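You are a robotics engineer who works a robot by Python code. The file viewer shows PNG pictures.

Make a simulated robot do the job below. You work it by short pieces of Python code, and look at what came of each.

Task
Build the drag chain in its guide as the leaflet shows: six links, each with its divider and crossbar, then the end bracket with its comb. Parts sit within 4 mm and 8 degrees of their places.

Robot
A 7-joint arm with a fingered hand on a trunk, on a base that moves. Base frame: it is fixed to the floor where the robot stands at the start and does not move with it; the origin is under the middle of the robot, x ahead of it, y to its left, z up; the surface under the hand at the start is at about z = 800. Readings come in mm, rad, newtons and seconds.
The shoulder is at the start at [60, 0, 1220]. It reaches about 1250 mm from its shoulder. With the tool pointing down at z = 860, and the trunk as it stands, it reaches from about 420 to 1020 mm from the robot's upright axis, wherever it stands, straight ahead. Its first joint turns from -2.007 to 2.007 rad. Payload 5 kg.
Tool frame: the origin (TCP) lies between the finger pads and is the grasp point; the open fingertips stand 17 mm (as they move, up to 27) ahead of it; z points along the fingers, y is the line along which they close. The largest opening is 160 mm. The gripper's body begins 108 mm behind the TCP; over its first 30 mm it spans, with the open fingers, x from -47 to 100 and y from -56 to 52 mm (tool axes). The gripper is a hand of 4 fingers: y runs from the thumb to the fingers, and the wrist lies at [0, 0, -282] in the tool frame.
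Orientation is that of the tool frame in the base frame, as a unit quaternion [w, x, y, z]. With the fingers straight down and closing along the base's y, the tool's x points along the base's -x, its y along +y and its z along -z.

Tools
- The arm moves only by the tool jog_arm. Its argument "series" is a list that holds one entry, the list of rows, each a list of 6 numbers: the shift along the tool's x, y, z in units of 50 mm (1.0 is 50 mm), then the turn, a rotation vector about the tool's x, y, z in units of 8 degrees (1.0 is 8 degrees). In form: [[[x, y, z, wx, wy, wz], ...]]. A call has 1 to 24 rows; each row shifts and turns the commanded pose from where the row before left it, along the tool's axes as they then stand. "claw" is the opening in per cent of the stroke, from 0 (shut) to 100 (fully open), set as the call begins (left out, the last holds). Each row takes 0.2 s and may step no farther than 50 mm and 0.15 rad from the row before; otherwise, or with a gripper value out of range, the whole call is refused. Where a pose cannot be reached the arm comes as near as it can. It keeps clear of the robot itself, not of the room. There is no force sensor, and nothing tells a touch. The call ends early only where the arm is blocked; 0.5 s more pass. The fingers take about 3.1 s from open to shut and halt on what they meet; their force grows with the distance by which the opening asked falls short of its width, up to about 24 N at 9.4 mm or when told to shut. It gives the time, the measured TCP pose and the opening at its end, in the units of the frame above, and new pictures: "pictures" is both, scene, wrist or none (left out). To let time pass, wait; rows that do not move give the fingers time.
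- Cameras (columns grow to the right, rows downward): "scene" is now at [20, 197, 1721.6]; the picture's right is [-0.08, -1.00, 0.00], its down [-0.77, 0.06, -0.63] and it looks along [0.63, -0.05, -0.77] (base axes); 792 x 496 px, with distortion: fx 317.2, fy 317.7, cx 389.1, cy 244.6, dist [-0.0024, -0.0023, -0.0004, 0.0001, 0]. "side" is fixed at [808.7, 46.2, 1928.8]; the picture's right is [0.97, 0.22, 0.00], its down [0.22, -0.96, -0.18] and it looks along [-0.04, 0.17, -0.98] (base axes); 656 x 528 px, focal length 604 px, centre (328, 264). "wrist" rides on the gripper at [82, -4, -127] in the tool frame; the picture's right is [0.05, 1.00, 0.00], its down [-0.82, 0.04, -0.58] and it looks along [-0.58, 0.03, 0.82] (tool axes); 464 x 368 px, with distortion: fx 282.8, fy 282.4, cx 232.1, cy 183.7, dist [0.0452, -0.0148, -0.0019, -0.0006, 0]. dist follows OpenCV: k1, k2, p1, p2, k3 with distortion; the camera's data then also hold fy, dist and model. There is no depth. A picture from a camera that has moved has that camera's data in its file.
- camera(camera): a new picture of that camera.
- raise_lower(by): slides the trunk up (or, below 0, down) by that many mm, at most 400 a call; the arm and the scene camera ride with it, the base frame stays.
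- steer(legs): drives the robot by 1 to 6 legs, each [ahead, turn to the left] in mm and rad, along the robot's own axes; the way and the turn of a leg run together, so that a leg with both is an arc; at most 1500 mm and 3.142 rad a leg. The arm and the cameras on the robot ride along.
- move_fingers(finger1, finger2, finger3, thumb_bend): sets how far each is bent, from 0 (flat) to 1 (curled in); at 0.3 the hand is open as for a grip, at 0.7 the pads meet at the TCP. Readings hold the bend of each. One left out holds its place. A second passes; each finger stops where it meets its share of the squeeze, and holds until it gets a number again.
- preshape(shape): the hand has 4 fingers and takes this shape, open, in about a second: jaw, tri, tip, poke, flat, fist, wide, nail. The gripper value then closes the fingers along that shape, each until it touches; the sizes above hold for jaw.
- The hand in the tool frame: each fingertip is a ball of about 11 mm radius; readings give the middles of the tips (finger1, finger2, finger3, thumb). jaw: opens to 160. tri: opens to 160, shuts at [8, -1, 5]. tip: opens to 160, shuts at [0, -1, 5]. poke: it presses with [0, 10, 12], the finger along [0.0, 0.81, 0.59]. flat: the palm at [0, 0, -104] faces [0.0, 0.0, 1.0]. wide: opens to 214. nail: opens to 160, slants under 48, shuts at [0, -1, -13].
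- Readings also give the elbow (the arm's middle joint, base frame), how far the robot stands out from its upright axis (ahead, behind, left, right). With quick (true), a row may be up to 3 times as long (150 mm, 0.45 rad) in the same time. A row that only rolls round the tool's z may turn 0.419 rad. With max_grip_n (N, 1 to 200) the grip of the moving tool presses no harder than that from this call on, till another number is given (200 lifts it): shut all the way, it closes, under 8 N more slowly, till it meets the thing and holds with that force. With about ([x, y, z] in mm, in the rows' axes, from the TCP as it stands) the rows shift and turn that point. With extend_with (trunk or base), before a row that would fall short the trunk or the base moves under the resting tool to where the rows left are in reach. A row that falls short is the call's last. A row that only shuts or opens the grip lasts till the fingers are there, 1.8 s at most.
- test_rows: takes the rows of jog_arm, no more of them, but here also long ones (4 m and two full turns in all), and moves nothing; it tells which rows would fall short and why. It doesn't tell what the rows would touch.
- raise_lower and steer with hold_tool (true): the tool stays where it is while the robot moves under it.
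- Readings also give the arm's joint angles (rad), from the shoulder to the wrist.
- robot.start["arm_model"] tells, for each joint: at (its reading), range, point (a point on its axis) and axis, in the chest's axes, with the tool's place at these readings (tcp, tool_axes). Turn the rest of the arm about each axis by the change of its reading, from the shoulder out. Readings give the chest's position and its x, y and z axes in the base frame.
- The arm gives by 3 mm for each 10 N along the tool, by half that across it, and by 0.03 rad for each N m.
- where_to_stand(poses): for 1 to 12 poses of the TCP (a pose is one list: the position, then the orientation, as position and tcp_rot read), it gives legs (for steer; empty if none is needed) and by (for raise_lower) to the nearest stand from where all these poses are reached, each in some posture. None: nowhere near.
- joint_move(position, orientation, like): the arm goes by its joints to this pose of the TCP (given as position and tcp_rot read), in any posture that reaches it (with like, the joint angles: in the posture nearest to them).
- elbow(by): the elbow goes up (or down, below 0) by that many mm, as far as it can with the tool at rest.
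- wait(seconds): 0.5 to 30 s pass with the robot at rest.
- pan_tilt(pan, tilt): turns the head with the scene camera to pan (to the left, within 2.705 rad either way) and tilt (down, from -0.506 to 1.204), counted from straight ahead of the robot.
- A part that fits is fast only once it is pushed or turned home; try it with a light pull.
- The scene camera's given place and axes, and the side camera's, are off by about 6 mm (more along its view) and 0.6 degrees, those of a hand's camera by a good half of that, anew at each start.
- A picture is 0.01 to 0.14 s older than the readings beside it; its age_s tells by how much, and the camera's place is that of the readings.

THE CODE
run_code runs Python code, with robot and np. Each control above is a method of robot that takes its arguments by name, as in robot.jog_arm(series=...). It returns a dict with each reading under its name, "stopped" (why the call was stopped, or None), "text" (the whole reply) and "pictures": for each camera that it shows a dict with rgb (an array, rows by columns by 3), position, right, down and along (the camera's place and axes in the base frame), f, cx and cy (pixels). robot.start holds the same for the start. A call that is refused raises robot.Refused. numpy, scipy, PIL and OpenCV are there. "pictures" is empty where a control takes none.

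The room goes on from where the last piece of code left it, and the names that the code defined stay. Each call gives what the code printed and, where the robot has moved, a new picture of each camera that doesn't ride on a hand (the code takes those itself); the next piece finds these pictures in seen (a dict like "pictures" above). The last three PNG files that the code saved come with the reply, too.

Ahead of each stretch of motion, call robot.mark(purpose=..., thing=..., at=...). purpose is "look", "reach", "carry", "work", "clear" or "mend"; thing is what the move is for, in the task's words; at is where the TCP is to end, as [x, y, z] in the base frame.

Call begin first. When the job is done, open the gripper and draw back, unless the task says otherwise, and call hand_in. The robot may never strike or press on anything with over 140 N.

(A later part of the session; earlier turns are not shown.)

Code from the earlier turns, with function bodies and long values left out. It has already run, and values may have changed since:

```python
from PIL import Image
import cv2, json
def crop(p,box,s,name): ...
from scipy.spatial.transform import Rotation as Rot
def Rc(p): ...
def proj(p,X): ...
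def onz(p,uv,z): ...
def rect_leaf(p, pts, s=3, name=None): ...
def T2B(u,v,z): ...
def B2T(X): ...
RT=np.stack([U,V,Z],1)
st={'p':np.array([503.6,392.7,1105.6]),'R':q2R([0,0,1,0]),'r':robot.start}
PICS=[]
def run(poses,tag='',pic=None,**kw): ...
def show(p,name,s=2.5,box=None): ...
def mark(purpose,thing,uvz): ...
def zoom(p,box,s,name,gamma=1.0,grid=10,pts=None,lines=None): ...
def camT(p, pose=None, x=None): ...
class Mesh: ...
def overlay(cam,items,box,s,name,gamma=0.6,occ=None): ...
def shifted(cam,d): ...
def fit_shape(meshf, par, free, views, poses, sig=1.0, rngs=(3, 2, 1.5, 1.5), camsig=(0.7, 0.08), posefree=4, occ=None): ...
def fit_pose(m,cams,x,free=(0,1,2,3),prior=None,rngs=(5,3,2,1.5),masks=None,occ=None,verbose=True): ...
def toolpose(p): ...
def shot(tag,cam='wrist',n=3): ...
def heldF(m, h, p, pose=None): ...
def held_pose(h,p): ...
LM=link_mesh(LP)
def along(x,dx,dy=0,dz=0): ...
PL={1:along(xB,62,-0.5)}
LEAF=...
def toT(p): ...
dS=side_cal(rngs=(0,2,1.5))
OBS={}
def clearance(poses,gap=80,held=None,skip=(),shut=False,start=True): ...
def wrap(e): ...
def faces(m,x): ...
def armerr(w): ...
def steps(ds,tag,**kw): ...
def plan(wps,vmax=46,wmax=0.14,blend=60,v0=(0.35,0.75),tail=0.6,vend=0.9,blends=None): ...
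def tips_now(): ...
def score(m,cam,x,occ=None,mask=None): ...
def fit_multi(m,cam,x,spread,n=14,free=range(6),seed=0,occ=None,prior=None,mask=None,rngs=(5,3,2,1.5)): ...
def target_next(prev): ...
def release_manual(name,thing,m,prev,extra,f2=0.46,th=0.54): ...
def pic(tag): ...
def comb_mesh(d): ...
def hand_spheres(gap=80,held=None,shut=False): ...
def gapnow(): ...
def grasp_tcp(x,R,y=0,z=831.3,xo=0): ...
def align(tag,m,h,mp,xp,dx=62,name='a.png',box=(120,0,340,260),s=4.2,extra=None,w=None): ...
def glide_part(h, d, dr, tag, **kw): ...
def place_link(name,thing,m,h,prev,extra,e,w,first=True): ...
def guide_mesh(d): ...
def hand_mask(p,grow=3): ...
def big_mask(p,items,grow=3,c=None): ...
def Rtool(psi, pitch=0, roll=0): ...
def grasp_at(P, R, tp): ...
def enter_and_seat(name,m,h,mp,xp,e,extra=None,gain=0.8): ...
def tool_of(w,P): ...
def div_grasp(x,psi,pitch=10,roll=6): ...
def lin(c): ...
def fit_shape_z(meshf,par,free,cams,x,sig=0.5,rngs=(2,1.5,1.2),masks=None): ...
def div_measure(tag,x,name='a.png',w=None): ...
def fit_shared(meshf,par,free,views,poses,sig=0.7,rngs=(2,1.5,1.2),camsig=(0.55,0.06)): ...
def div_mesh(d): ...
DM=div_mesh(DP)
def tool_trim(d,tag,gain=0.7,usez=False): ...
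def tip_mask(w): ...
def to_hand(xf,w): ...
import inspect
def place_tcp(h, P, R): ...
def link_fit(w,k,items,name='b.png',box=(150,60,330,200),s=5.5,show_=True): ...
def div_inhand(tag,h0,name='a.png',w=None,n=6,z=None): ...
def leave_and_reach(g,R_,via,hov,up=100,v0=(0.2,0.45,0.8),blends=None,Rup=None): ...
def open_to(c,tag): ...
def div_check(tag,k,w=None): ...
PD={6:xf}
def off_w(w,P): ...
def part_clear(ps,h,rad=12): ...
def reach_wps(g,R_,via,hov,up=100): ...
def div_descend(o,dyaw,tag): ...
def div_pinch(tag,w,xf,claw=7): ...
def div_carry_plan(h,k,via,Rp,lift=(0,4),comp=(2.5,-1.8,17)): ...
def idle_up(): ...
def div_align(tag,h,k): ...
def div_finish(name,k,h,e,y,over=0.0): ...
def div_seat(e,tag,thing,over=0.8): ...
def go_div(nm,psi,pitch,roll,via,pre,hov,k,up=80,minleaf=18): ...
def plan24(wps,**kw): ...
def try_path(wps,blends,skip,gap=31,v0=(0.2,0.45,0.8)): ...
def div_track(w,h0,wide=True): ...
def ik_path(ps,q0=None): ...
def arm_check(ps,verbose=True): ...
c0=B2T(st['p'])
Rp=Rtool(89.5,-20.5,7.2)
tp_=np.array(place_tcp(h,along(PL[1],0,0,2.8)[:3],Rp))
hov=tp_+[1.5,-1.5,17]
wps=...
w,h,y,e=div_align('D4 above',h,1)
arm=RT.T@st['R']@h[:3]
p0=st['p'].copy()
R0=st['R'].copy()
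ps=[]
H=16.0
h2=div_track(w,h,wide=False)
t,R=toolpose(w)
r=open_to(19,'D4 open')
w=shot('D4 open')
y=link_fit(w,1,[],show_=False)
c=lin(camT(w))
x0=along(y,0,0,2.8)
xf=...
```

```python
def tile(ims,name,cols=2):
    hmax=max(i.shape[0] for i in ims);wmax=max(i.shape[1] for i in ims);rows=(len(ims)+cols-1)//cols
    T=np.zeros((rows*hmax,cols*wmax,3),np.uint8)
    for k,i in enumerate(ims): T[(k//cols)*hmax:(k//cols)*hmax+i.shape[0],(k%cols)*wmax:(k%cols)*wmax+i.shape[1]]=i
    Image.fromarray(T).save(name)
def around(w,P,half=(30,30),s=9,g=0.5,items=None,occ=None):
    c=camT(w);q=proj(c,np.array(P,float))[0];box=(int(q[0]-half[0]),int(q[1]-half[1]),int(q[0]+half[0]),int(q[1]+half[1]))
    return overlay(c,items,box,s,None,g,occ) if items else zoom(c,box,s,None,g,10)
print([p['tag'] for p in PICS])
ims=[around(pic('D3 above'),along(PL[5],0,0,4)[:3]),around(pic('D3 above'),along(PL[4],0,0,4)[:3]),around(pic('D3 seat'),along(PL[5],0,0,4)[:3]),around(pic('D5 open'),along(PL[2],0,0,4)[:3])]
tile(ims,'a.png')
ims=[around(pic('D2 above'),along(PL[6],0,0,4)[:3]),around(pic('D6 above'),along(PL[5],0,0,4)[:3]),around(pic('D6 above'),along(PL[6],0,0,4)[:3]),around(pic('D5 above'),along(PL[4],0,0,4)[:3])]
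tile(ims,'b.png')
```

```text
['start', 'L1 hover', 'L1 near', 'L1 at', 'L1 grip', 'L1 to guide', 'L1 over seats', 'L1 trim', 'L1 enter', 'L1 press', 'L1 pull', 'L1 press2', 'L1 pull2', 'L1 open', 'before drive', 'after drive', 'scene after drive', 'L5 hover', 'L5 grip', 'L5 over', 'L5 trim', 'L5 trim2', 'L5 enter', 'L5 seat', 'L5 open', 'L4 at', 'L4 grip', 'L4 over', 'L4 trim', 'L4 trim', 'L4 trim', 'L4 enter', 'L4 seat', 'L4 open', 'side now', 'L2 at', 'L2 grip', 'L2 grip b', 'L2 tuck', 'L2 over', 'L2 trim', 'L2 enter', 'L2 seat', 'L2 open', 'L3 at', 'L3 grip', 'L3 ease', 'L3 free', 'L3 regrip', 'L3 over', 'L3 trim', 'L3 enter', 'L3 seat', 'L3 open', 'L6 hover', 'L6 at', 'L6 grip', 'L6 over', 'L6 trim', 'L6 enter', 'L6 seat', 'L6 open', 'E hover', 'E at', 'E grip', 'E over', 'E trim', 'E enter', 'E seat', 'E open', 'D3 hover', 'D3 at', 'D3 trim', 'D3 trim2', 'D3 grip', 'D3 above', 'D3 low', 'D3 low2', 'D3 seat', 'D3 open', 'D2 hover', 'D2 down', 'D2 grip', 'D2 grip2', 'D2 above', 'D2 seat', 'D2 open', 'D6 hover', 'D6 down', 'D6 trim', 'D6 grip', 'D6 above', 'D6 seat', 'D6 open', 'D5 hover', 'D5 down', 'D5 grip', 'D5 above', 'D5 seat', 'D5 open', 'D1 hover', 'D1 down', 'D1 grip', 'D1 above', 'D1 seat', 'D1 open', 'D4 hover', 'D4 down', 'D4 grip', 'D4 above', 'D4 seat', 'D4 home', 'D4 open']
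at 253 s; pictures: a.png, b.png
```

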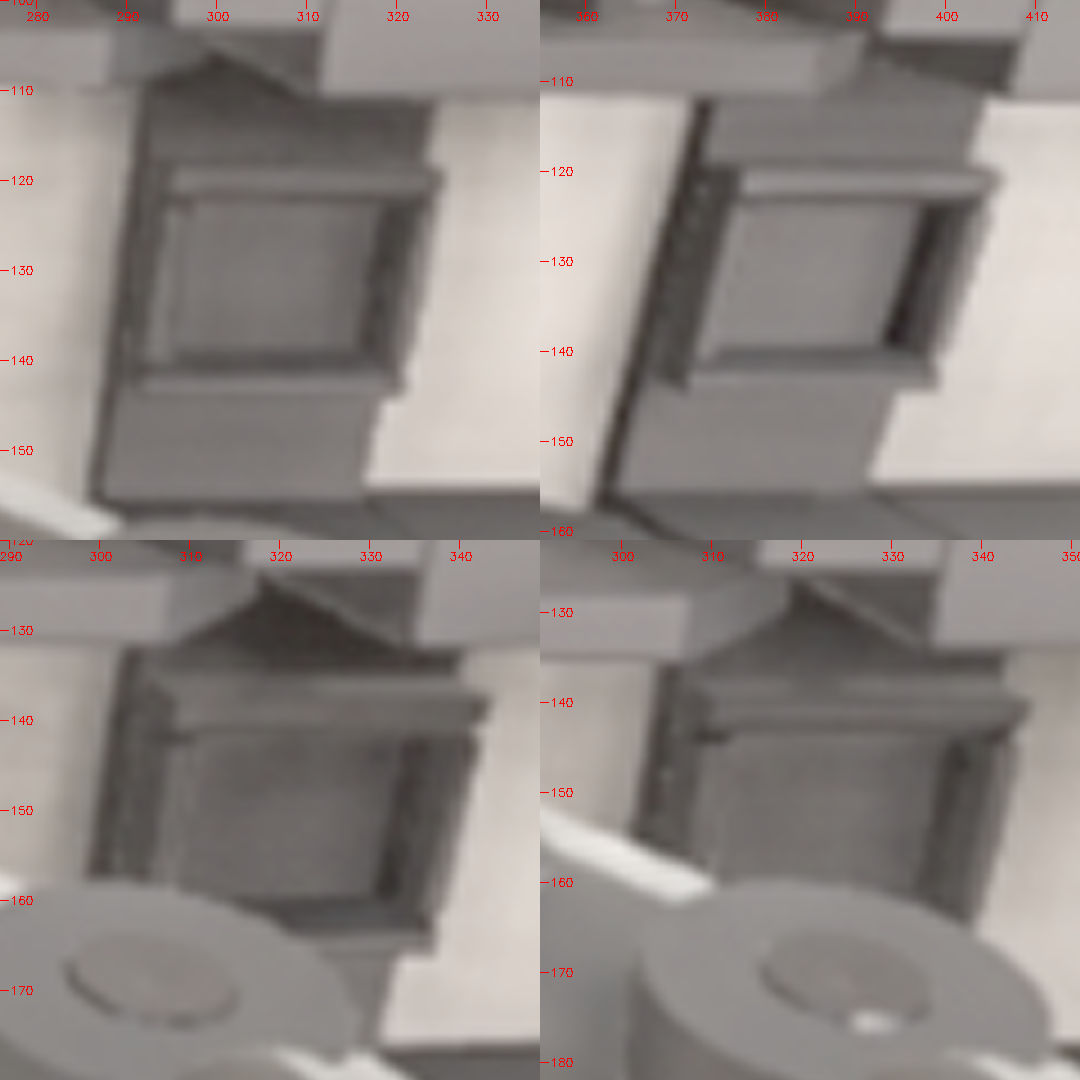

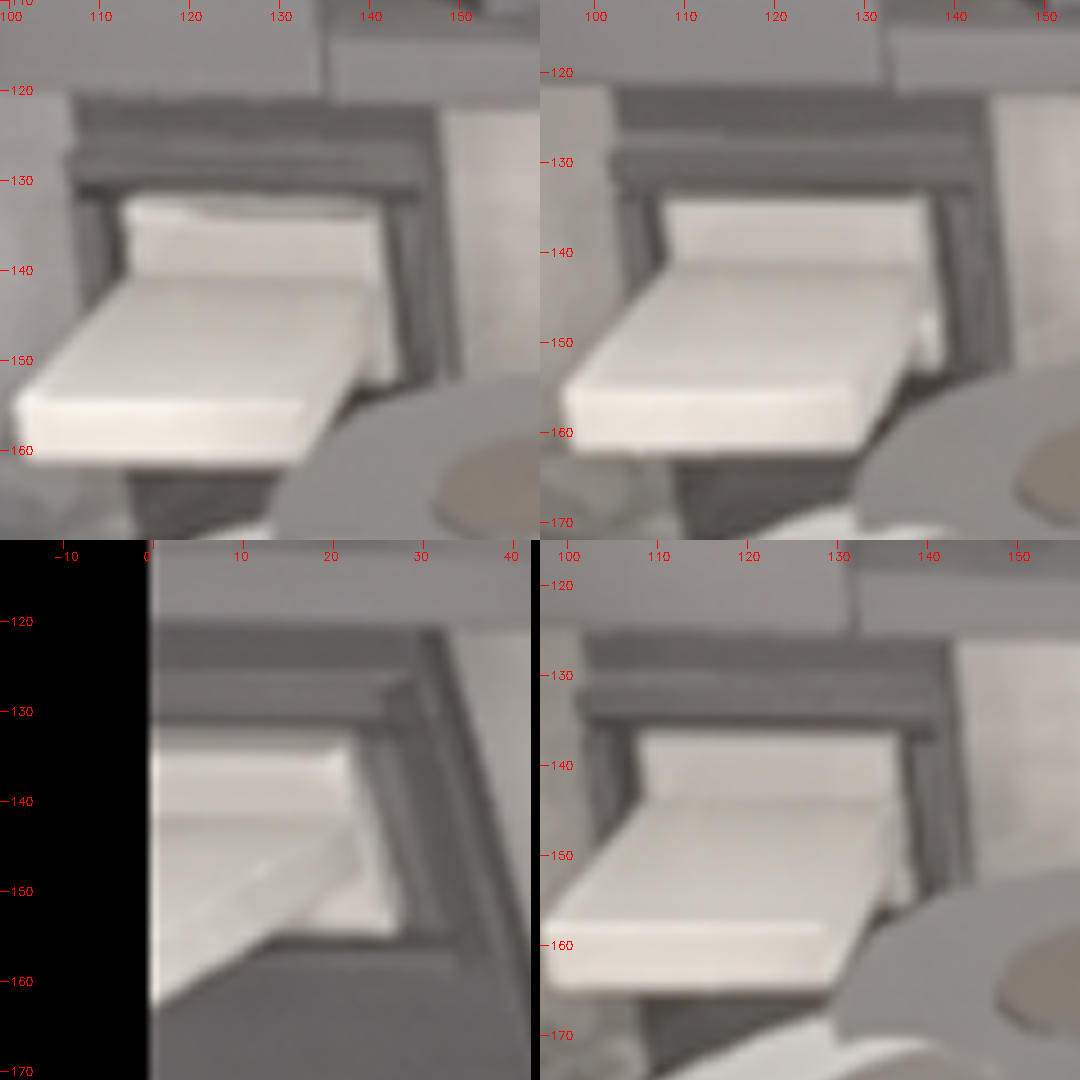

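```python
PD[1]=x0
BARS={k:OBS[k][0].copy() for k in OBS if k[0]=='B'};print(BARS)
w1_=pic('D4 hover');w2_=pic('D4 down')
ims=[around(w1_,BARS['B6'][:3]+[0,0,6],(55,35),5.5,0.8),around(w2_,BARS['B6'][:3]+[0,0,6],(55,35),5.5,0.8),around(w1_,BARS['B4'][:3]+[0,0,6],(55,35),5.5,0.8),around(w2_,BARS['B4'][:3]+[0,0,6],(55,35),5.5,0.8),around(pic('D6 hover'),BARS['B3'][:3]+[0,0,6],(55,35),5.5,0.8),around(pic('D2 hover'),BARS['B4'][:3]+[0,0,6],(55,35),5.5,0.8)]
tile(ims,'a.png')
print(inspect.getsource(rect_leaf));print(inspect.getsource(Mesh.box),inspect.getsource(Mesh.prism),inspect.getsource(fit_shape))
```

```text
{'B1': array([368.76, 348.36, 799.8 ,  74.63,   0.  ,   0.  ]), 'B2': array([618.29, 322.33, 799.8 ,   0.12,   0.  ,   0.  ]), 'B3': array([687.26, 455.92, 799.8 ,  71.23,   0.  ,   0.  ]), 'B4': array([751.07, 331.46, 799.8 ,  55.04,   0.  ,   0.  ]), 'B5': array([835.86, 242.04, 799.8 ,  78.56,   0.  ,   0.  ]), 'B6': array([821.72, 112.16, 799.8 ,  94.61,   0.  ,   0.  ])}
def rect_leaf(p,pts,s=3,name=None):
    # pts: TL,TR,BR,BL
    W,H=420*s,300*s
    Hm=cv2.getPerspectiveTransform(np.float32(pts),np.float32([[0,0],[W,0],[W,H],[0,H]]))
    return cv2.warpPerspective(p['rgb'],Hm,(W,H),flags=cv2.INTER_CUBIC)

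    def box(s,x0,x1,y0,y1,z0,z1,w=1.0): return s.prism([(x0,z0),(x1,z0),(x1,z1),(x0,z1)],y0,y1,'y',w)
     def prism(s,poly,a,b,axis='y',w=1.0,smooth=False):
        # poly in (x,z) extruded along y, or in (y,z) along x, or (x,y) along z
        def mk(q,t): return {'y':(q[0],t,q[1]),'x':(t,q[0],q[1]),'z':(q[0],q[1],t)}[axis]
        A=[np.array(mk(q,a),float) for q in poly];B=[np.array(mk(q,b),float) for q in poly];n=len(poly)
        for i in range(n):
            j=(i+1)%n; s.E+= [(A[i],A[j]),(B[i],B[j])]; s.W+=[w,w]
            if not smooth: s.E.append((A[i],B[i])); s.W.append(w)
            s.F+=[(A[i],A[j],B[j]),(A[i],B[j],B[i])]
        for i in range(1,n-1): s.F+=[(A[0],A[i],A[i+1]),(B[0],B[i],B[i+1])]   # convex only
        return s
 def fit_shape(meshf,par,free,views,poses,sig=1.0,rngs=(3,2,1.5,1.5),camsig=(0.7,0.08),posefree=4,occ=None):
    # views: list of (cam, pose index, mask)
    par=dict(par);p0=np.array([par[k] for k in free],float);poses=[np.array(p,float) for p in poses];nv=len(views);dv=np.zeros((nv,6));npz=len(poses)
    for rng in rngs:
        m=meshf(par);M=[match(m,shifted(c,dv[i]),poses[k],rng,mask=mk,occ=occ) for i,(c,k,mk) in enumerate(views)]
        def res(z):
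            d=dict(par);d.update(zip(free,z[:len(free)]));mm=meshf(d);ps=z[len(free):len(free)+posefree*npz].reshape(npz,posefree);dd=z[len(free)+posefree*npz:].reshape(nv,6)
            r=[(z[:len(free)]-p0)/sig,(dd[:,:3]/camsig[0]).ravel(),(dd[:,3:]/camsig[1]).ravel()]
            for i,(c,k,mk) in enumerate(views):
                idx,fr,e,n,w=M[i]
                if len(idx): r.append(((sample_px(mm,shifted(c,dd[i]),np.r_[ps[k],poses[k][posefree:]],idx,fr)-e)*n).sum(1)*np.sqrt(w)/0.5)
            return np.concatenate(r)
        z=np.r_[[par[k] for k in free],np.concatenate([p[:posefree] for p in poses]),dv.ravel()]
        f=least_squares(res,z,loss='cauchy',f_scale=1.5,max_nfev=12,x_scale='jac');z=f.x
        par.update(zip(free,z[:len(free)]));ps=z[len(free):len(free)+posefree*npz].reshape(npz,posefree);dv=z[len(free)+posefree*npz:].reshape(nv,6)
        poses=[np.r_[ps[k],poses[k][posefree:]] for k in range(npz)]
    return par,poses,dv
at 253 s; pictures: a.png
```

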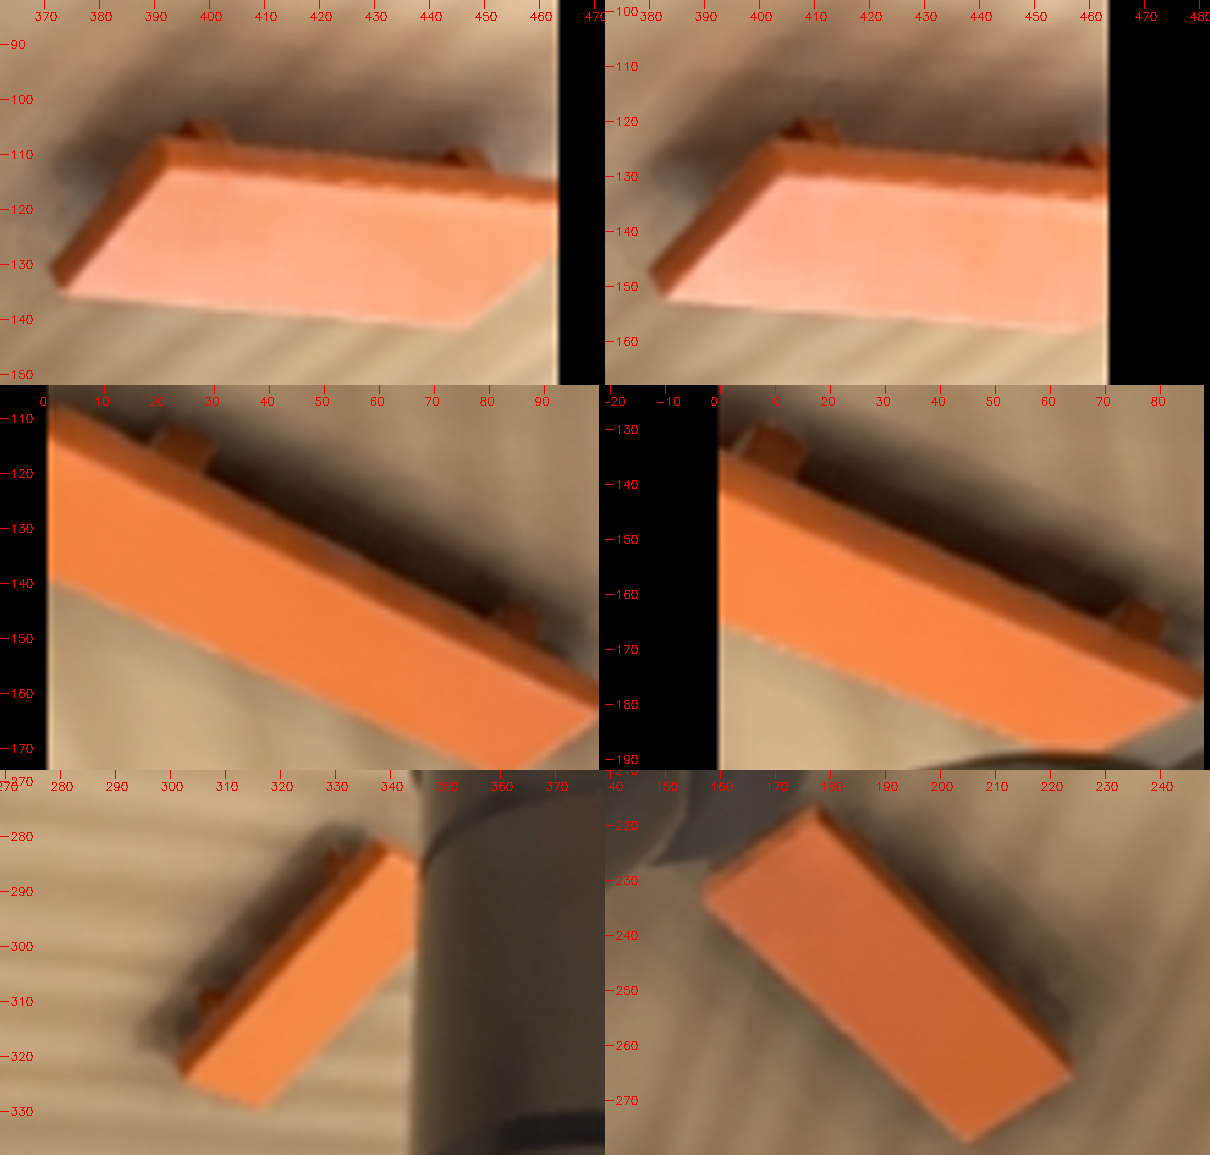

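```python
def bar_mesh(d):
    m=Mesh();g=type('o',(),d);m.box(-g.hl,g.hl,-g.hw,g.hw,g.z0,g.z1)
    for s in(1,-1): m.prism([(s*g.l0,0),(s*g.lc,0),(s*g.l1,g.zc),(s*g.l1,g.z0),(s*g.l0,g.z0)],-g.lw,g.lw,'y',0.4)
    return m.done()
RP=dict(hl=28,hw=10,z0=6.5,z1=10.5,l0=15.5,lc=18,l1=19.7,zc=2.5,lw=8)
RM=bar_mesh(RP)
vs=[('D4 hover','B6'),('D4 down','B6'),('D4 hover','B4'),('D4 down','B4'),('D2 hover','B4'),('D4 hover','B5'),('D4 down','B5'),('D5 hover','B5'),('D5 down','B5'),('D2 hover','B2'),('D2 down','B2'),('D6 hover','B3'),('D1 hover','B3')]
keys=['B2','B3','B4','B5','B6'];views=[];P0={}
for tg,k in vs:
    wq=pic(tg);c=camT(wq);mk=hand_mask(wq,3);x=fit_pose(RM,[c],BARS[k],free=(0,1,3),masks=[mk],rngs=(5,3,2,1.5));P0.setdefault(k,x);views.append((c,keys.index(k),mk))
for k in keys: P0[k][2]=799.8
# poses: only u,v,yaw free -> put z last by a wrapper
def meshf(d): return bar_mesh(d)
par,poses,dv=fit_shape(meshf,RP,['hl','hw','z0','z1','l0','lc','l1','lw'],views,[P0[k] for k in keys],sig=1.5)
print({k:round(float(v),2) for k,v in par.items()});print(np.array(poses))
RM2=bar_mesh(par)
ims=[]
for i in(0,1,2,3,5,11):
    c=shifted(views[i][0],dv[i]);x=poses[views[i][1]];q=proj(c,x[:3]+[0,0,6])[0];ims.append(overlay(c,[(RM2,x,(0,255,0))],(int(q[0]-55),int(q[1]-35),int(q[0]+55),int(q[1]+35)),5.5,None,0.8))
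tile(ims,'a.png')
```

```text
pose [821.17 108.3  799.8   95.81   0.     0.  ] n [102] med px 0.20
pose [821.68 111.89 799.8   96.28   0.     0.  ] n [89] med px 0.19
pose [748.67 330.46 799.8   54.24   0.     0.  ] n [139] med px 0.24
pose [748.24 331.18 799.8   54.48   0.     0.  ] n [90] med px 0.31
pose [752.48 329.72 799.8   54.35   0.     0.  ] n [119] med px 0.07
pose [834.53 241.5  799.8   79.43   0.     0.  ] n [90] med px 0.15
pose [835.22 241.25 799.8   79.43   0.     0.  ] n [98] med px 0.20
pose [833.14 239.8  799.8   79.56   0.     0.  ] n [117] med px 0.32
pose [835.96 239.92 799.8   79.03   0.     0.  ] n [63] med px 0.39
pose [618.46 321.09 799.8   -0.21   0.     0.  ] n [171] med px 0.23
pose [618.95 321.46 799.8   -0.07   0.     0.  ] n [139] med px 0.25
pose [686.58 455.63 799.8   70.96   0.     0.  ] n [173] med px 0.18
pose [688.36 454.68 799.8   71.2    0.     0.  ] n [77] med px 0.13
{'hl': 27.92, 'hw': 9.98, 'z0': 6.45, 'z1': 10.89, 'l0': 15.36, 'lc': 19.13, 'l1': 20.27, 'zc': 2.5, 'lw': 7.75}
[[618.61 320.97 801.33  -0.12   0.     0.  ]
 [687.44 455.07 799.62  70.97   0.     0.  ]
 [748.59 330.39 800.06  54.42   0.     0.  ]
 [834.87 240.7  800.88  79.44   0.     0.  ]
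 [821.74 107.59 799.4   96.12   0.     0.  ]]
at 253 s; pictures: a.png
```

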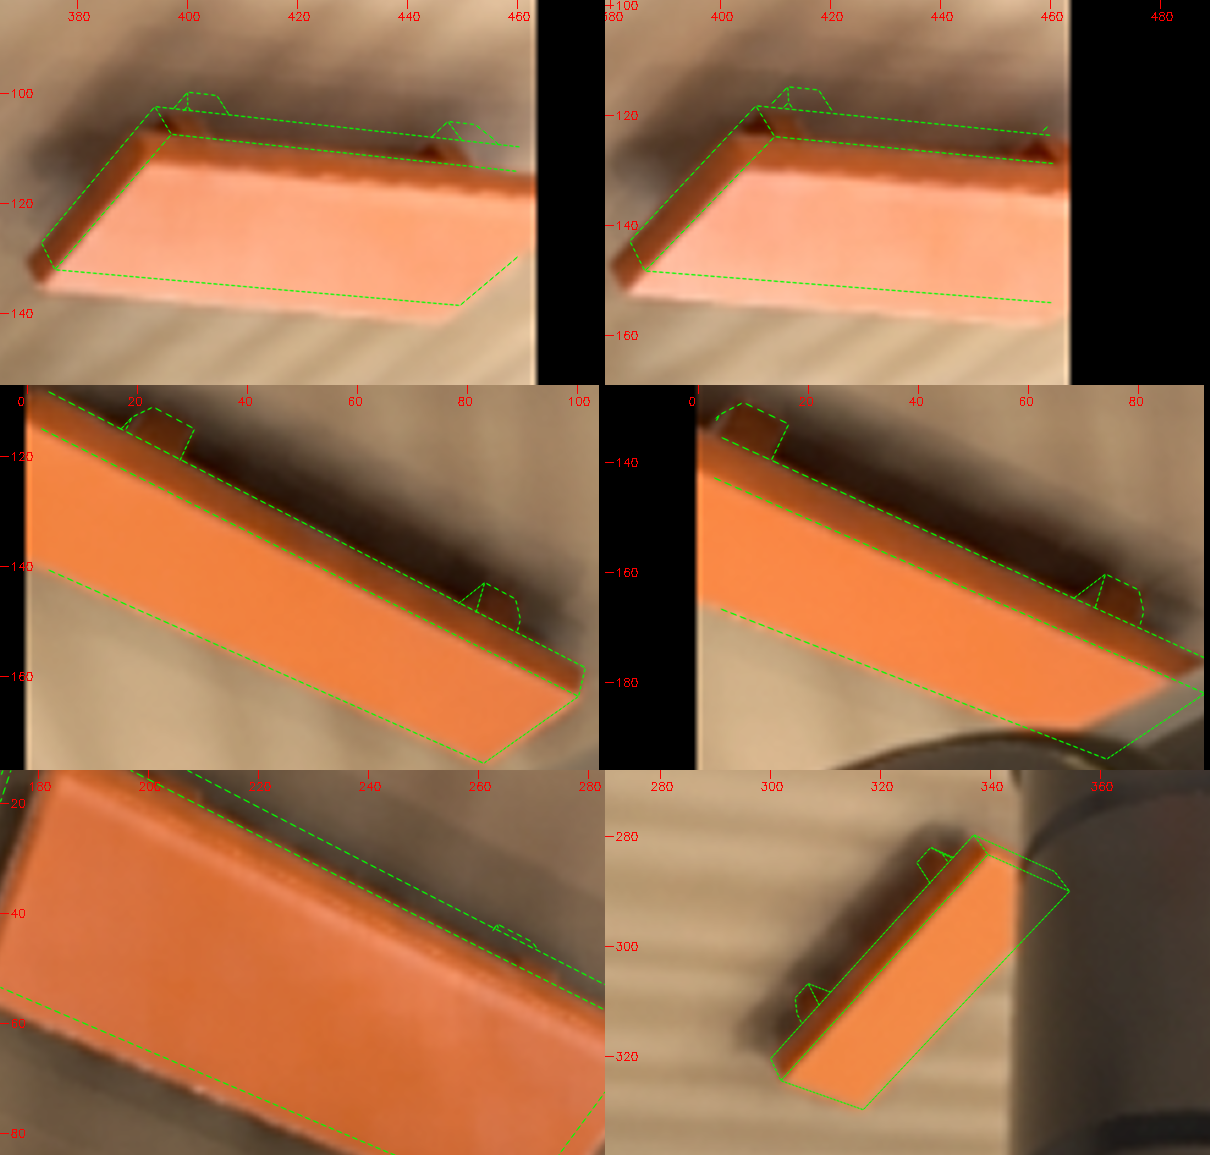

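```python
def leafview(c,u0=347,u1=769,b0=0,b1=305,s=3):
    us=np.arange(u0,u1,1/s);bs=np.arange(b1,b0,-1/s);Ug,Bg=np.meshgrid(us,bs)
    X=LEAF['o']+(Ug.ravel()-347)[:,None]*LEAF['e1']+Bg.ravel()[:,None]*LEAF['e2'];q=proj(c,X)
    cc=(X-c['position'])@Rc(c).T;q[(cc[:,2]<10)|(np.hypot(cc[:,0],cc[:,1])>1.4*cc[:,2])]=-10
    return cv2.remap(c['rgb'],q[:,0].reshape(Ug.shape).astype(np.float32),q[:,1].reshape(Ug.shape).astype(np.float32),cv2.INTER_CUBIC)
sd_=shot('side leaf','side',n=6);sc=shifted(toT(sd_),dS)
Image.fromarray(leafview(sc,s=3)).save('b.png')
sn=shot('scene leaf','scene',n=6);crop(sn,(335,200,495,315),8,'c.png')
```

```text
at 253 s; pictures: b.png, c.png
```

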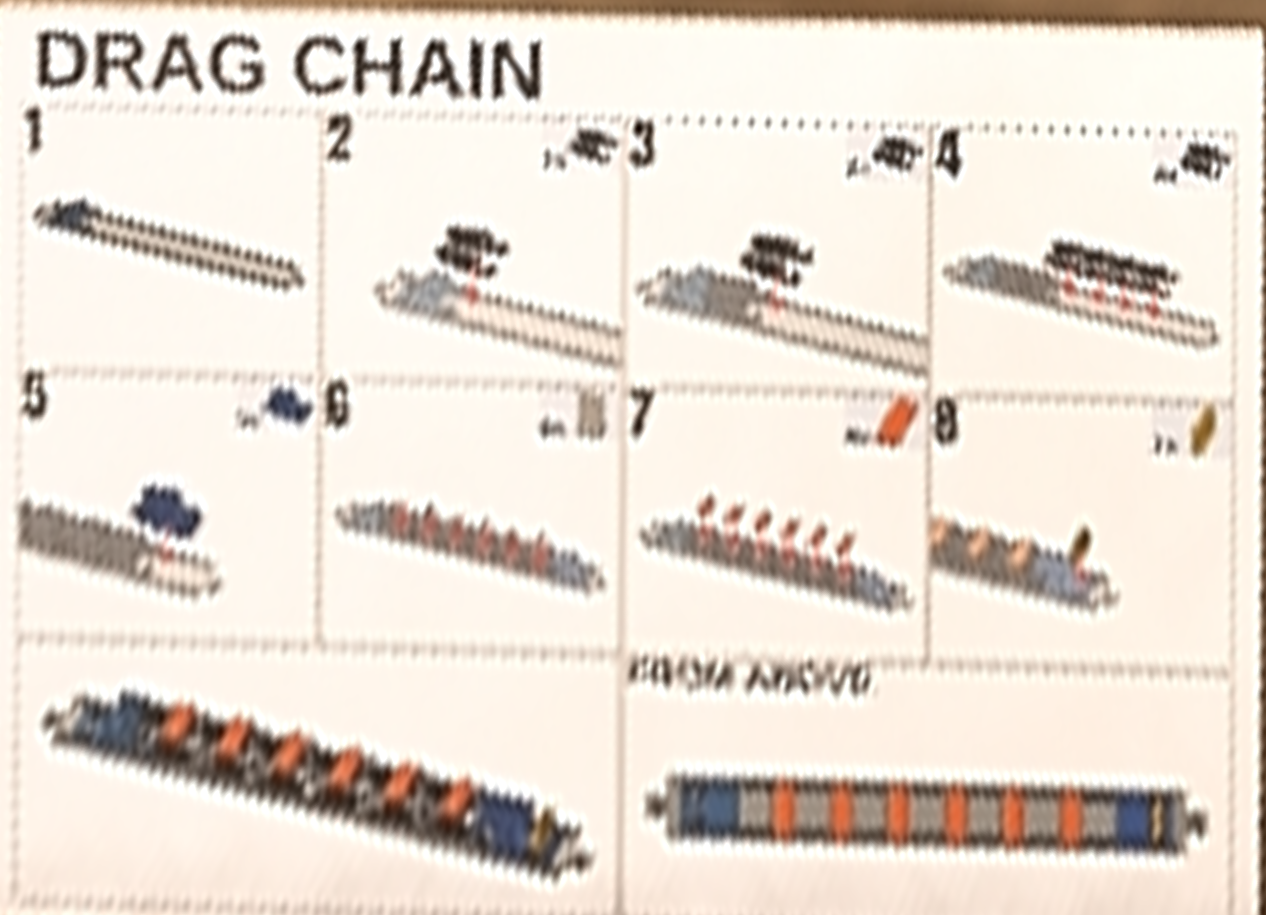

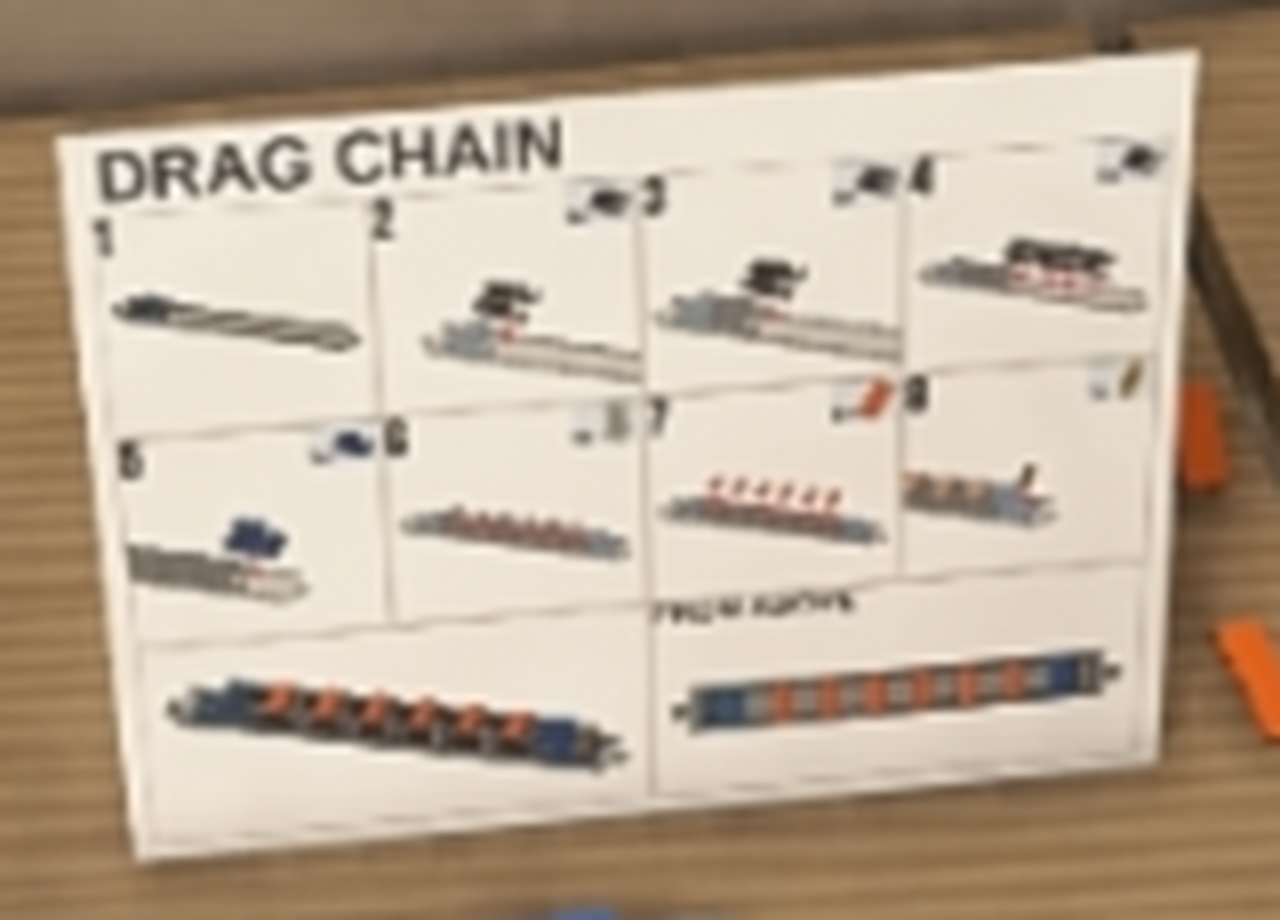

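```python
RP=dict(hl=28,hw=10,z0=6.7,z1=10.9,l0=15.4,lc=18.3,l1=19.9,zc=2.5,lw=7.8);RM=bar_mesh(RP)
ims=[leafview(camT(pic(t)),400,769,0,110,3.2) for t in('E over','E trim','D3 above')];tile(ims,'a.png',1)
def topview(c,u0,u1,v0,v1,z,s=3):
    us=np.arange(u0,u1,1/s);vs=np.arange(v1,v0,-1/s);Ug,Vg=np.meshgrid(us,vs);q=proj(c,np.c_[Ug.ravel(),Vg.ravel(),np.full(Ug.size,z)])
    im=cv2.remap(c['rgb'],q[:,0].reshape(Ug.shape).astype(np.float32),q[:,1].reshape(Ug.shape).astype(np.float32),cv2.INTER_CUBIC)
    for u_ in range(int(np.ceil(u0/50))*50,u1,50): cv2.line(im,(int((u_-u0)*s),0),(int((u_-u0)*s),10),(255,0,0),1);cv2.putText(im,str(u_),(int((u_-u0)*s)-12,24),0,0.45,(255,0,0),1)
    for v_ in range(int(np.ceil(v0/50))*50,v1,50): cv2.line(im,(0,int((v1-v_)*s)),(10,int((v1-v_)*s)),(255,0,0),1);cv2.putText(im,str(v_),(12,int((v1-v_)*s)+4),0,0.45,(255,0,0),1)
    return im
tile([topview(sc,770,1050,0,400,800,2.2),topview(toT(sn),770,1050,0,400,800,2.2)],'b.png')
for k in BARS:
    x=fit_pose(RM,[sc],BARS[k],free=(0,1,3),rngs=(3,2,1.5),verbose=False);print(k,x)
```

```text
B1 [368.35 347.51 799.8   77.15   0.     0.  ]
B2 [618.24 321.88 799.8    0.16   0.     0.  ]
B3 [687.51 454.94 799.8   70.62   0.     0.  ]
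B4 [750.58 330.51 799.8   55.08   0.     0.  ]
B5 [834.11 241.15 799.8   79.73   0.     0.  ]
B6 [820.81 111.65 799.8   96.26   0.     0.  ]
at 253 s; pictures: a.png, b.png
```

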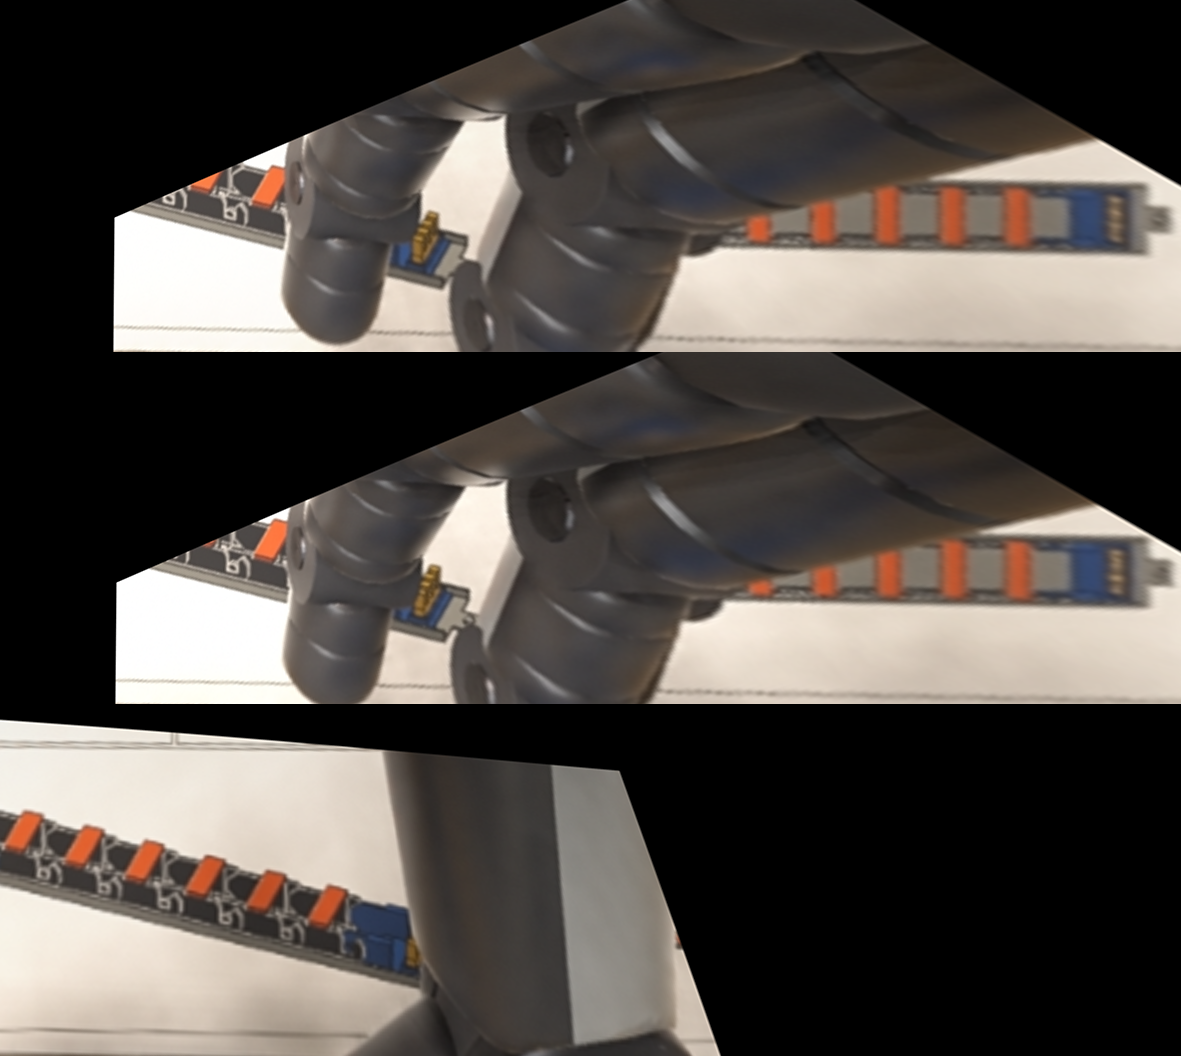

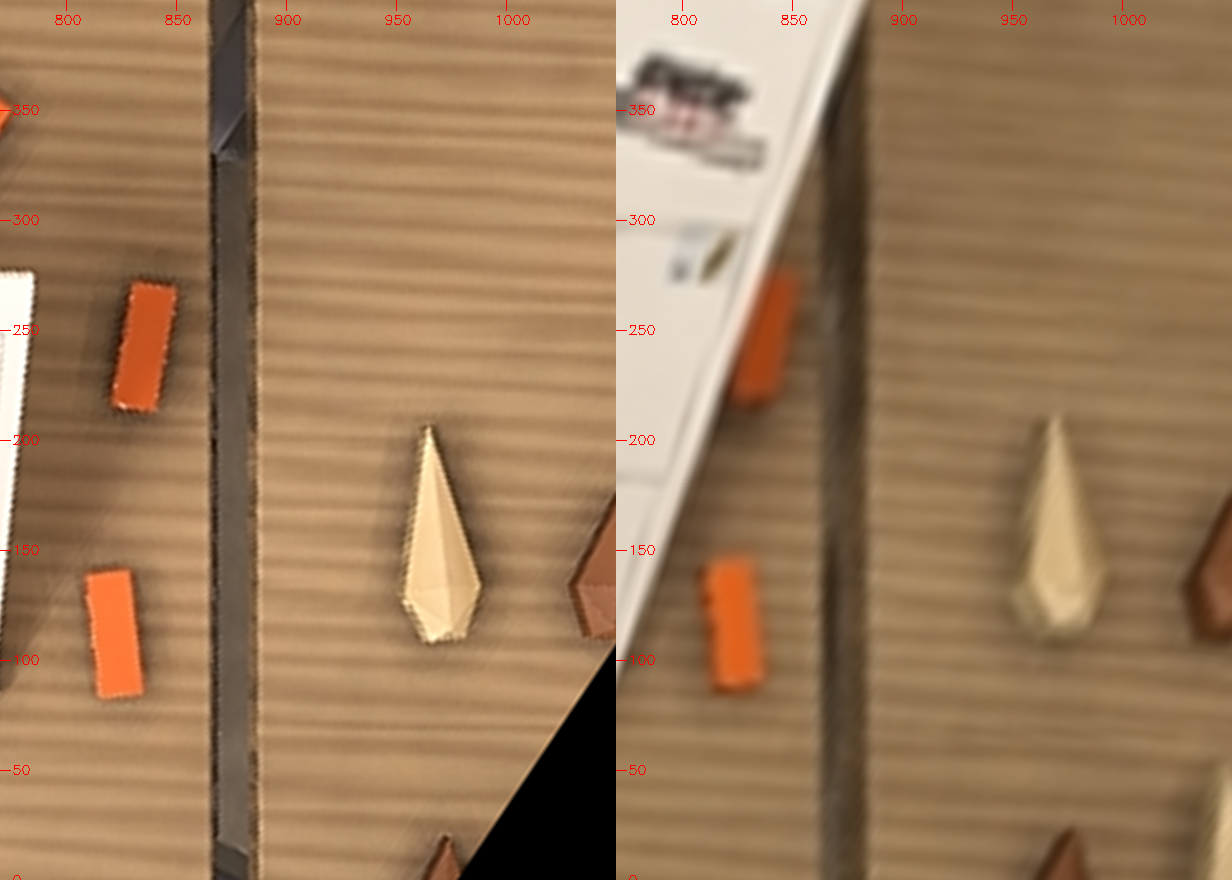

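```python
for k in BARS:
    BARS[k]=fit_pose(RM,[sc],BARS[k],free=(0,1,3),rngs=(3,2,1.5),verbose=False);OBS[k]=(BARS[k],(28,10),11)
BARS['B1'][3]=75.5
OBS['cream']=(np.array([968,157,799.8,92,0,0]),(52,19),20);OBS['brown']=(np.array([1045,150,799.8,90,0,0]),(45,19),20);OBS['brown2']=(np.array([972,-20,799.8,90,0,0]),(45,19),20)
def bar_grasp(x,psi,pitch,roll,pen=0.5,gap=32):
    R=Rtool(psi,pitch,roll);M=RT.T@R
    zb=min((M@[0,gap/2+10.5,6])[2]-11,(M@[0,-gap/2-12,4])[2]-13,(M@[0,-22,4])[2]-13,(M@[0,19,5.5])[2]-11)
    c=M@[0,0.4,5];return np.array([x[0]-c[0],x[1]-c[1],799.8-pen-zb]),R
for k,psis in(('B6',[96.3]),('B5',[79.7]),('B4',[55.1]),('B1',[75.5]),('B2',[0.2,180.2]),('B3',[70.6,250.6])):
    for psi in psis:
        for pitch,roll in((-15,2),(-8,2),(0,2),(8,2),(15,2),(20,2),(25,2),(8,-3),(15,-3)):
            g,R_=bar_grasp(BARS[k],psi,pitch,roll)
            c=clearance([(T2B(*g),R_)],gap=32,start=False,skip=(k,));c2=clearance([(T2B(*g),R_)],gap=18,start=False,skip=(k,),shut=True)
            print(k,psi,pitch,roll,'z %.1f'%g[2],{a:b[0] for a,b in c.items() if a!='table'},{a:b[0] for a,b in c2.items() if a not in('leaflet','forearm','table') and b[0]<10})
```

```text
B6 96.3 -15 2 z 817.1 {'leaflet': -11.9, 'forearm': 10.3, 'cream': 0.7} {'cream': 0.7}
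B6 96.3 -8 2 z 817.2 {'leaflet': -9.1, 'forearm': 41.8, 'cream': 3.4} {'cream': 3.4}
B6 96.3 0 2 z 817.3 {'leaflet': -5.5, 'forearm': 77.0, 'cream': 6.9} {'cream': 6.9}
B6 96.3 8 2 z 817.2 {'leaflet': -1.6, 'forearm': 110.0, 'cream': 5.6} {'cream': 5.6}
B6 96.3 15 2 z 817.1 {'leaflet': 0.3, 'forearm': 136.2, 'cream': 4.8} {'cream': 4.8}
B6 96.3 20 2 z 817.0 {'leaflet': 1.1, 'forearm': 153.2, 'cream': 4.7} {'cream': 4.7}
B6 96.3 25 2 z 816.8 {'leaflet': 1.9, 'forearm': 168.6, 'cream': 5.0} {'cream': 5.0}
B6 96.3 8 -3 z 817.6 {'leaflet': 2.0, 'forearm': 116.3, 'cream': -0.7} {'cream': -0.7}
B6 96.3 15 -3 z 817.4 {'leaflet': 3.3, 'forearm': 141.8, 'cream': -0.1} {'cream': -0.1}
B5 79.7 -15 2 z 817.1 {'leaflet': 40.3, 'forearm': 36.5, 'cream': 11.3} {}
B5 79.7 -8 2 z 817.2 {'leaflet': 17.9, 'forearm': 23.2, 'cream': 8.2} {'cream': 8.2}
B5 79.7 0 2 z 817.3 {'leaflet': 0.4, 'forearm': 6.7, 'cream': 4.3} {'cream': 4.3}
B5 79.7 8 2 z 817.2 {'leaflet': -3.6, 'forearm': 9.1, 'cream': -0.1} {'cream': -0.1}
B5 79.7 15 2 z 817.1 {'leaflet': -5.9, 'forearm': 25.2, 'cream': -4.3} {'cream': -4.3}
B5 79.7 20 2 z 817.0 {'leaflet': -7.7, 'forearm': 38.2, 'cream': -7.4} {'cream': -7.4}
B5 79.7 25 2 z 816.8 {'leaflet': -8.2, 'forearm': 50.9, 'cream': -10.6} {'cream': -10.6}
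B5 79.7 8 -3 z 817.6 {'leaflet': 14.3, 'forearm': 30.3, 'cream': -10.5} {'cream': -10.5}
B5 79.7 15 -3 z 817.4 {'leaflet': 9.7, 'forearm': 42.8, 'cream': -14.3} {'cream': -14.3}
B4 55.1 -15 2 z 817.1 {'leaflet': 92.8, 'forearm': 62.1, 'B5': 20.3} {'B5': 9.2}
B4 55.1 -8 2 z 817.2 {'leaflet': 68.9, 'forearm': 54.1, 'B5': 17.2} {'B5': 7.8}
B4 55.1 0 2 z 817.3 {'leaflet': 41.3, 'forearm': 37.2, 'B5': 13.3} {'B5': 6.5}
B4 55.1 8 2 z 817.2 {'leaflet': 11.4, 'forearm': 12.8, 'B5': 8.9} {'B5': 6.0}
B4 55.1 15 2 z 817.1 {'leaflet': -14.3, 'forearm': -14.1, 'B5': 4.7} {'B5': 4.7}
B4 55.1 20 2 z 817.0 {'leaflet': -32.1, 'forearm': -34.1, 'B5': 1.6} {'B5': 1.6}
B4 55.1 25 2 z 816.8 {'leaflet': -48.5, 'forearm': -50.5, 'B5': -1.6} {'B5': -1.6}
B4 55.1 8 -3 z 817.6 {'leaflet': -1.5, 'forearm': 1.4, 'B5': -1.5} {'B5': -1.5}
B4 55.1 15 -3 z 817.4 {'leaflet': -27.3, 'forearm': -24.9, 'B5': -5.4} {'B5': -5.4}
B1 75.5 -15 2 z 817.1 {'leaflet': 114.6, 'forearm': 69.2} {}
B1 75.5 -8 2 z 817.2 {'leaflet': 87.7, 'forearm': 61.4} {}
B1 75.5 0 2 z 817.3 {'leaflet': 55.2, 'forearm': 43.0} {}
B1 75.5 8 2 z 817.2 {'leaflet': 20.0, 'forearm': 16.6} {}
B1 75.5 15 2 z 817.1 {'leaflet': -10.1, 'forearm': -11.2} {}
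B1 75.5 20 2 z 817.0 {'leaflet': -29.2, 'forearm': -31.2} {}
B1 75.5 25 2 z 816.8 {'leaflet': -36.5, 'forearm': -36.7} {}
B1 75.5 8 -3 z 817.6 {'leaflet': 14.3, 'forearm': 13.0} {}
B1 75.5 15 -3 z 817.4 {'leaflet': -16.0, 'forearm': -16.9} {}
B2 0.2 -15 2 z 817.1 {'leaflet': 36.6, 'forearm': 28.9} {}
B2 0.2 -8 2 z 817.2 {'leaflet': 36.6, 'forearm': 33.0} {}
B2 0.2 0 2 z 817.3 {'leaflet': 36.7, 'forearm': 34.5} {}
B2 0.2 8 2 z 817.2 {'leaflet': 36.4, 'forearm': 32.8} {}
B2 0.2 15 2 z 817.1 {'leaflet': 36.1, 'forearm': 28.9} {}
B2 0.2 20 2 z 817.0 {'leaflet': 36.4, 'forearm': 23.5} {}
B2 0.2 25 2 z 816.8 {'leaflet': 37.2, 'forearm': 17.0} {}
B2 0.2 8 -3 z 817.6 {'leaflet': 13.7, 'forearm': 15.4} {}
B2 0.2 15 -3 z 817.4 {'leaflet': 13.4, 'forearm': 10.5} {}
B2 180.2 -15 2 z 817.1 {'leaflet': 17.2, 'forearm': 13.3} {}
B2 180.2 -8 2 z 817.2 {'leaflet': 17.4, 'forearm': 18.0} {}
B2 180.2 0 2 z 817.3 {'leaflet': 17.8, 'forearm': 19.9, 'B3': 23.1} {}
B2 180.2 8 2 z 817.2 {'leaflet': 17.7, 'forearm': 18.1, 'B3': 18.0} {}
B2 180.2 15 2 z 817.1 {'leaflet': 17.6, 'forearm': 13.5, 'B3': 13.8} {}
B2 180.2 20 2 z 817.0 {'leaflet': 18.1, 'forearm': 9.1, 'B3': 11.0} {}
B2 180.2 25 2 z 816.8 {'leaflet': 17.2, 'forearm': 4.2, 'B3': 8.6} {'B3': 8.6}
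B2 180.2 8 -3 z 817.6 {'leaflet': 40.4, 'forearm': 36.3, 'B3': 13.8} {}
B2 180.2 15 -3 z 817.4 {'leaflet': 40.4, 'forearm': 31.3, 'B3': 11.8} {}
B3 70.6 -15 2 z 817.1 {'leaflet': 217.7, 'wall': -65.7, 'forearm': 74.1} {'wall': -65.7}
B3 70.6 -8 2 z 817.2 {'leaflet': 194.2, 'wall': -51.8, 'forearm': 89.3} {'wall': -51.8}
B3 70.6 0 2 z 817.3 {'leaflet': 163.2, 'wall': -34.3, 'forearm': 91.0} {'wall': -34.3}
B3 70.6 8 2 z 817.2 {'leaflet': 128.4, 'wall': -15.1, 'forearm': 78.8} {'wall': -15.1}
B3 70.6 15 2 z 817.1 {'leaflet': 95.4, 'wall': 2.6, 'forearm': 60.6} {'wall': 2.6}
B3 70.6 20 2 z 817.0 {'leaflet': 72.0, 'wall': 15.6, 'forearm': 44.4} {}
B3 70.6 25 2 z 816.8 {'leaflet': 49.3, 'forearm': 25.4, 'B4': 23.0} {}
B3 70.6 8 -3 z 817.6 {'leaflet': 120.3, 'wall': -11.0, 'forearm': 75.3} {'wall': -11.0}
B3 70.6 15 -3 z 817.4 {'leaflet': 87.2, 'wall': 6.7, 'forearm': 56.2} {'wall': 6.7}
B3 250.6 -15 2 z 817.1 {'leaflet': 88.5, 'wall': -3.9, 'forearm': 56.8} {'wall': -3.9}
B3 250.6 -8 2 z 817.2 {'leaflet': 121.6, 'wall': -7.2, 'forearm': 75.8} {'wall': -7.2}
B3 250.6 0 2 z 817.3 {'leaflet': 150.0, 'wall': -10.6, 'forearm': 88.8} {'wall': -10.6}
B3 250.6 8 2 z 817.2 {'leaflet': 161.5, 'wall': -20.1, 'forearm': 89.0} {'wall': -20.1}
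B3 250.6 15 2 z 817.1 {'leaflet': 173.6, 'wall': -52.5, 'forearm': 75.2} {'wall': -52.5}
B3 250.6 20 2 z 817.0 {'leaflet': 183.6, 'wall': -75.0, 'forearm': 51.1} {'wall': -75.0}
B3 250.6 25 2 z 816.8 {'leaflet': 194.6, 'wall': -96.8, 'forearm': 24.7} {'wall': -96.8}
B3 250.6 8 -3 z 817.6 {'leaflet': 164.8, 'wall': -28.4, 'forearm': 89.5} {'wall': -28.4}
B3 250.6 15 -3 z 817.4 {'leaflet': 176.9, 'wall': -60.8, 'forearm': 73.6} {'wall': -60.8}
at 253 s; pictures: none, as the robot has not moved
```

```python
import linecache
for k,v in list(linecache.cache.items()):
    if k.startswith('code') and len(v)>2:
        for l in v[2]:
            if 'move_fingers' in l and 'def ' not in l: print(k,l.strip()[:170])
wq=pic('D6 hover');c=camT(wq);print('table back edge',onz(c,[(130,342),(330,343)],799.8))
wq=pic('D2 hover');c=camT(wq);print('rib toe',onz(c,[(117,140)],803))
wq=pic('D6 hover');c=camT(wq);print('rib toe',onz(c,[(430,103)],803))
wq=pic('D4 hover');c=camT(wq);print('ribs',onz(c,[(137,287),(176,207)],803))
tile([zoom(pic('D2 hover'),(0,0,464,368),1.3,None,0.8,50),zoom(pic('D1 hover'),(0,0,464,368),1.3,None,0.8,50),zoom(pic('E hover'),(0,0,464,368),1.3,None,0.8,50),zoom(pic('L6 hover'),(0,0,464,368),1.3,None,0.8,50)],'a.png')
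```

```text
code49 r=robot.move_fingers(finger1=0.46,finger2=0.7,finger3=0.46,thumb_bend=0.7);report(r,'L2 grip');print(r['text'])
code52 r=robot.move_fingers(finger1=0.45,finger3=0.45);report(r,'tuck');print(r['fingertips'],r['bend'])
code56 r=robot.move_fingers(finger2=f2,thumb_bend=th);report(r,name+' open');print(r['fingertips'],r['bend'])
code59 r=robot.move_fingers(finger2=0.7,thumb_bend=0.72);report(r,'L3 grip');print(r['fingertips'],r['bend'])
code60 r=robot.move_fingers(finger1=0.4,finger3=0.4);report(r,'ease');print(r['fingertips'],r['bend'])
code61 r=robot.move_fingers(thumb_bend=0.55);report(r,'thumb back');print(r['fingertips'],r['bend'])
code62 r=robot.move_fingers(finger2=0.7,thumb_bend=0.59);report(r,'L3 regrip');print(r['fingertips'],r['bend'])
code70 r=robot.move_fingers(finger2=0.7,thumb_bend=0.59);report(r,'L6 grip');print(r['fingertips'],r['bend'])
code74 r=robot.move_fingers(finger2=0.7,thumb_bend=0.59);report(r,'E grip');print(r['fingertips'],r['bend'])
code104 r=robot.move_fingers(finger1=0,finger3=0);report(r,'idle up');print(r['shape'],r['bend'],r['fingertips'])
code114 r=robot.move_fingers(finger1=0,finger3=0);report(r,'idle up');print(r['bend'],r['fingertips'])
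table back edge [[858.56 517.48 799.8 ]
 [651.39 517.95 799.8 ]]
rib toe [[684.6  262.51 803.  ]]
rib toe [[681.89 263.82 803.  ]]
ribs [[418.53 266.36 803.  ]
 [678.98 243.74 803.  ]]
at 253 s; pictures: a.png
```

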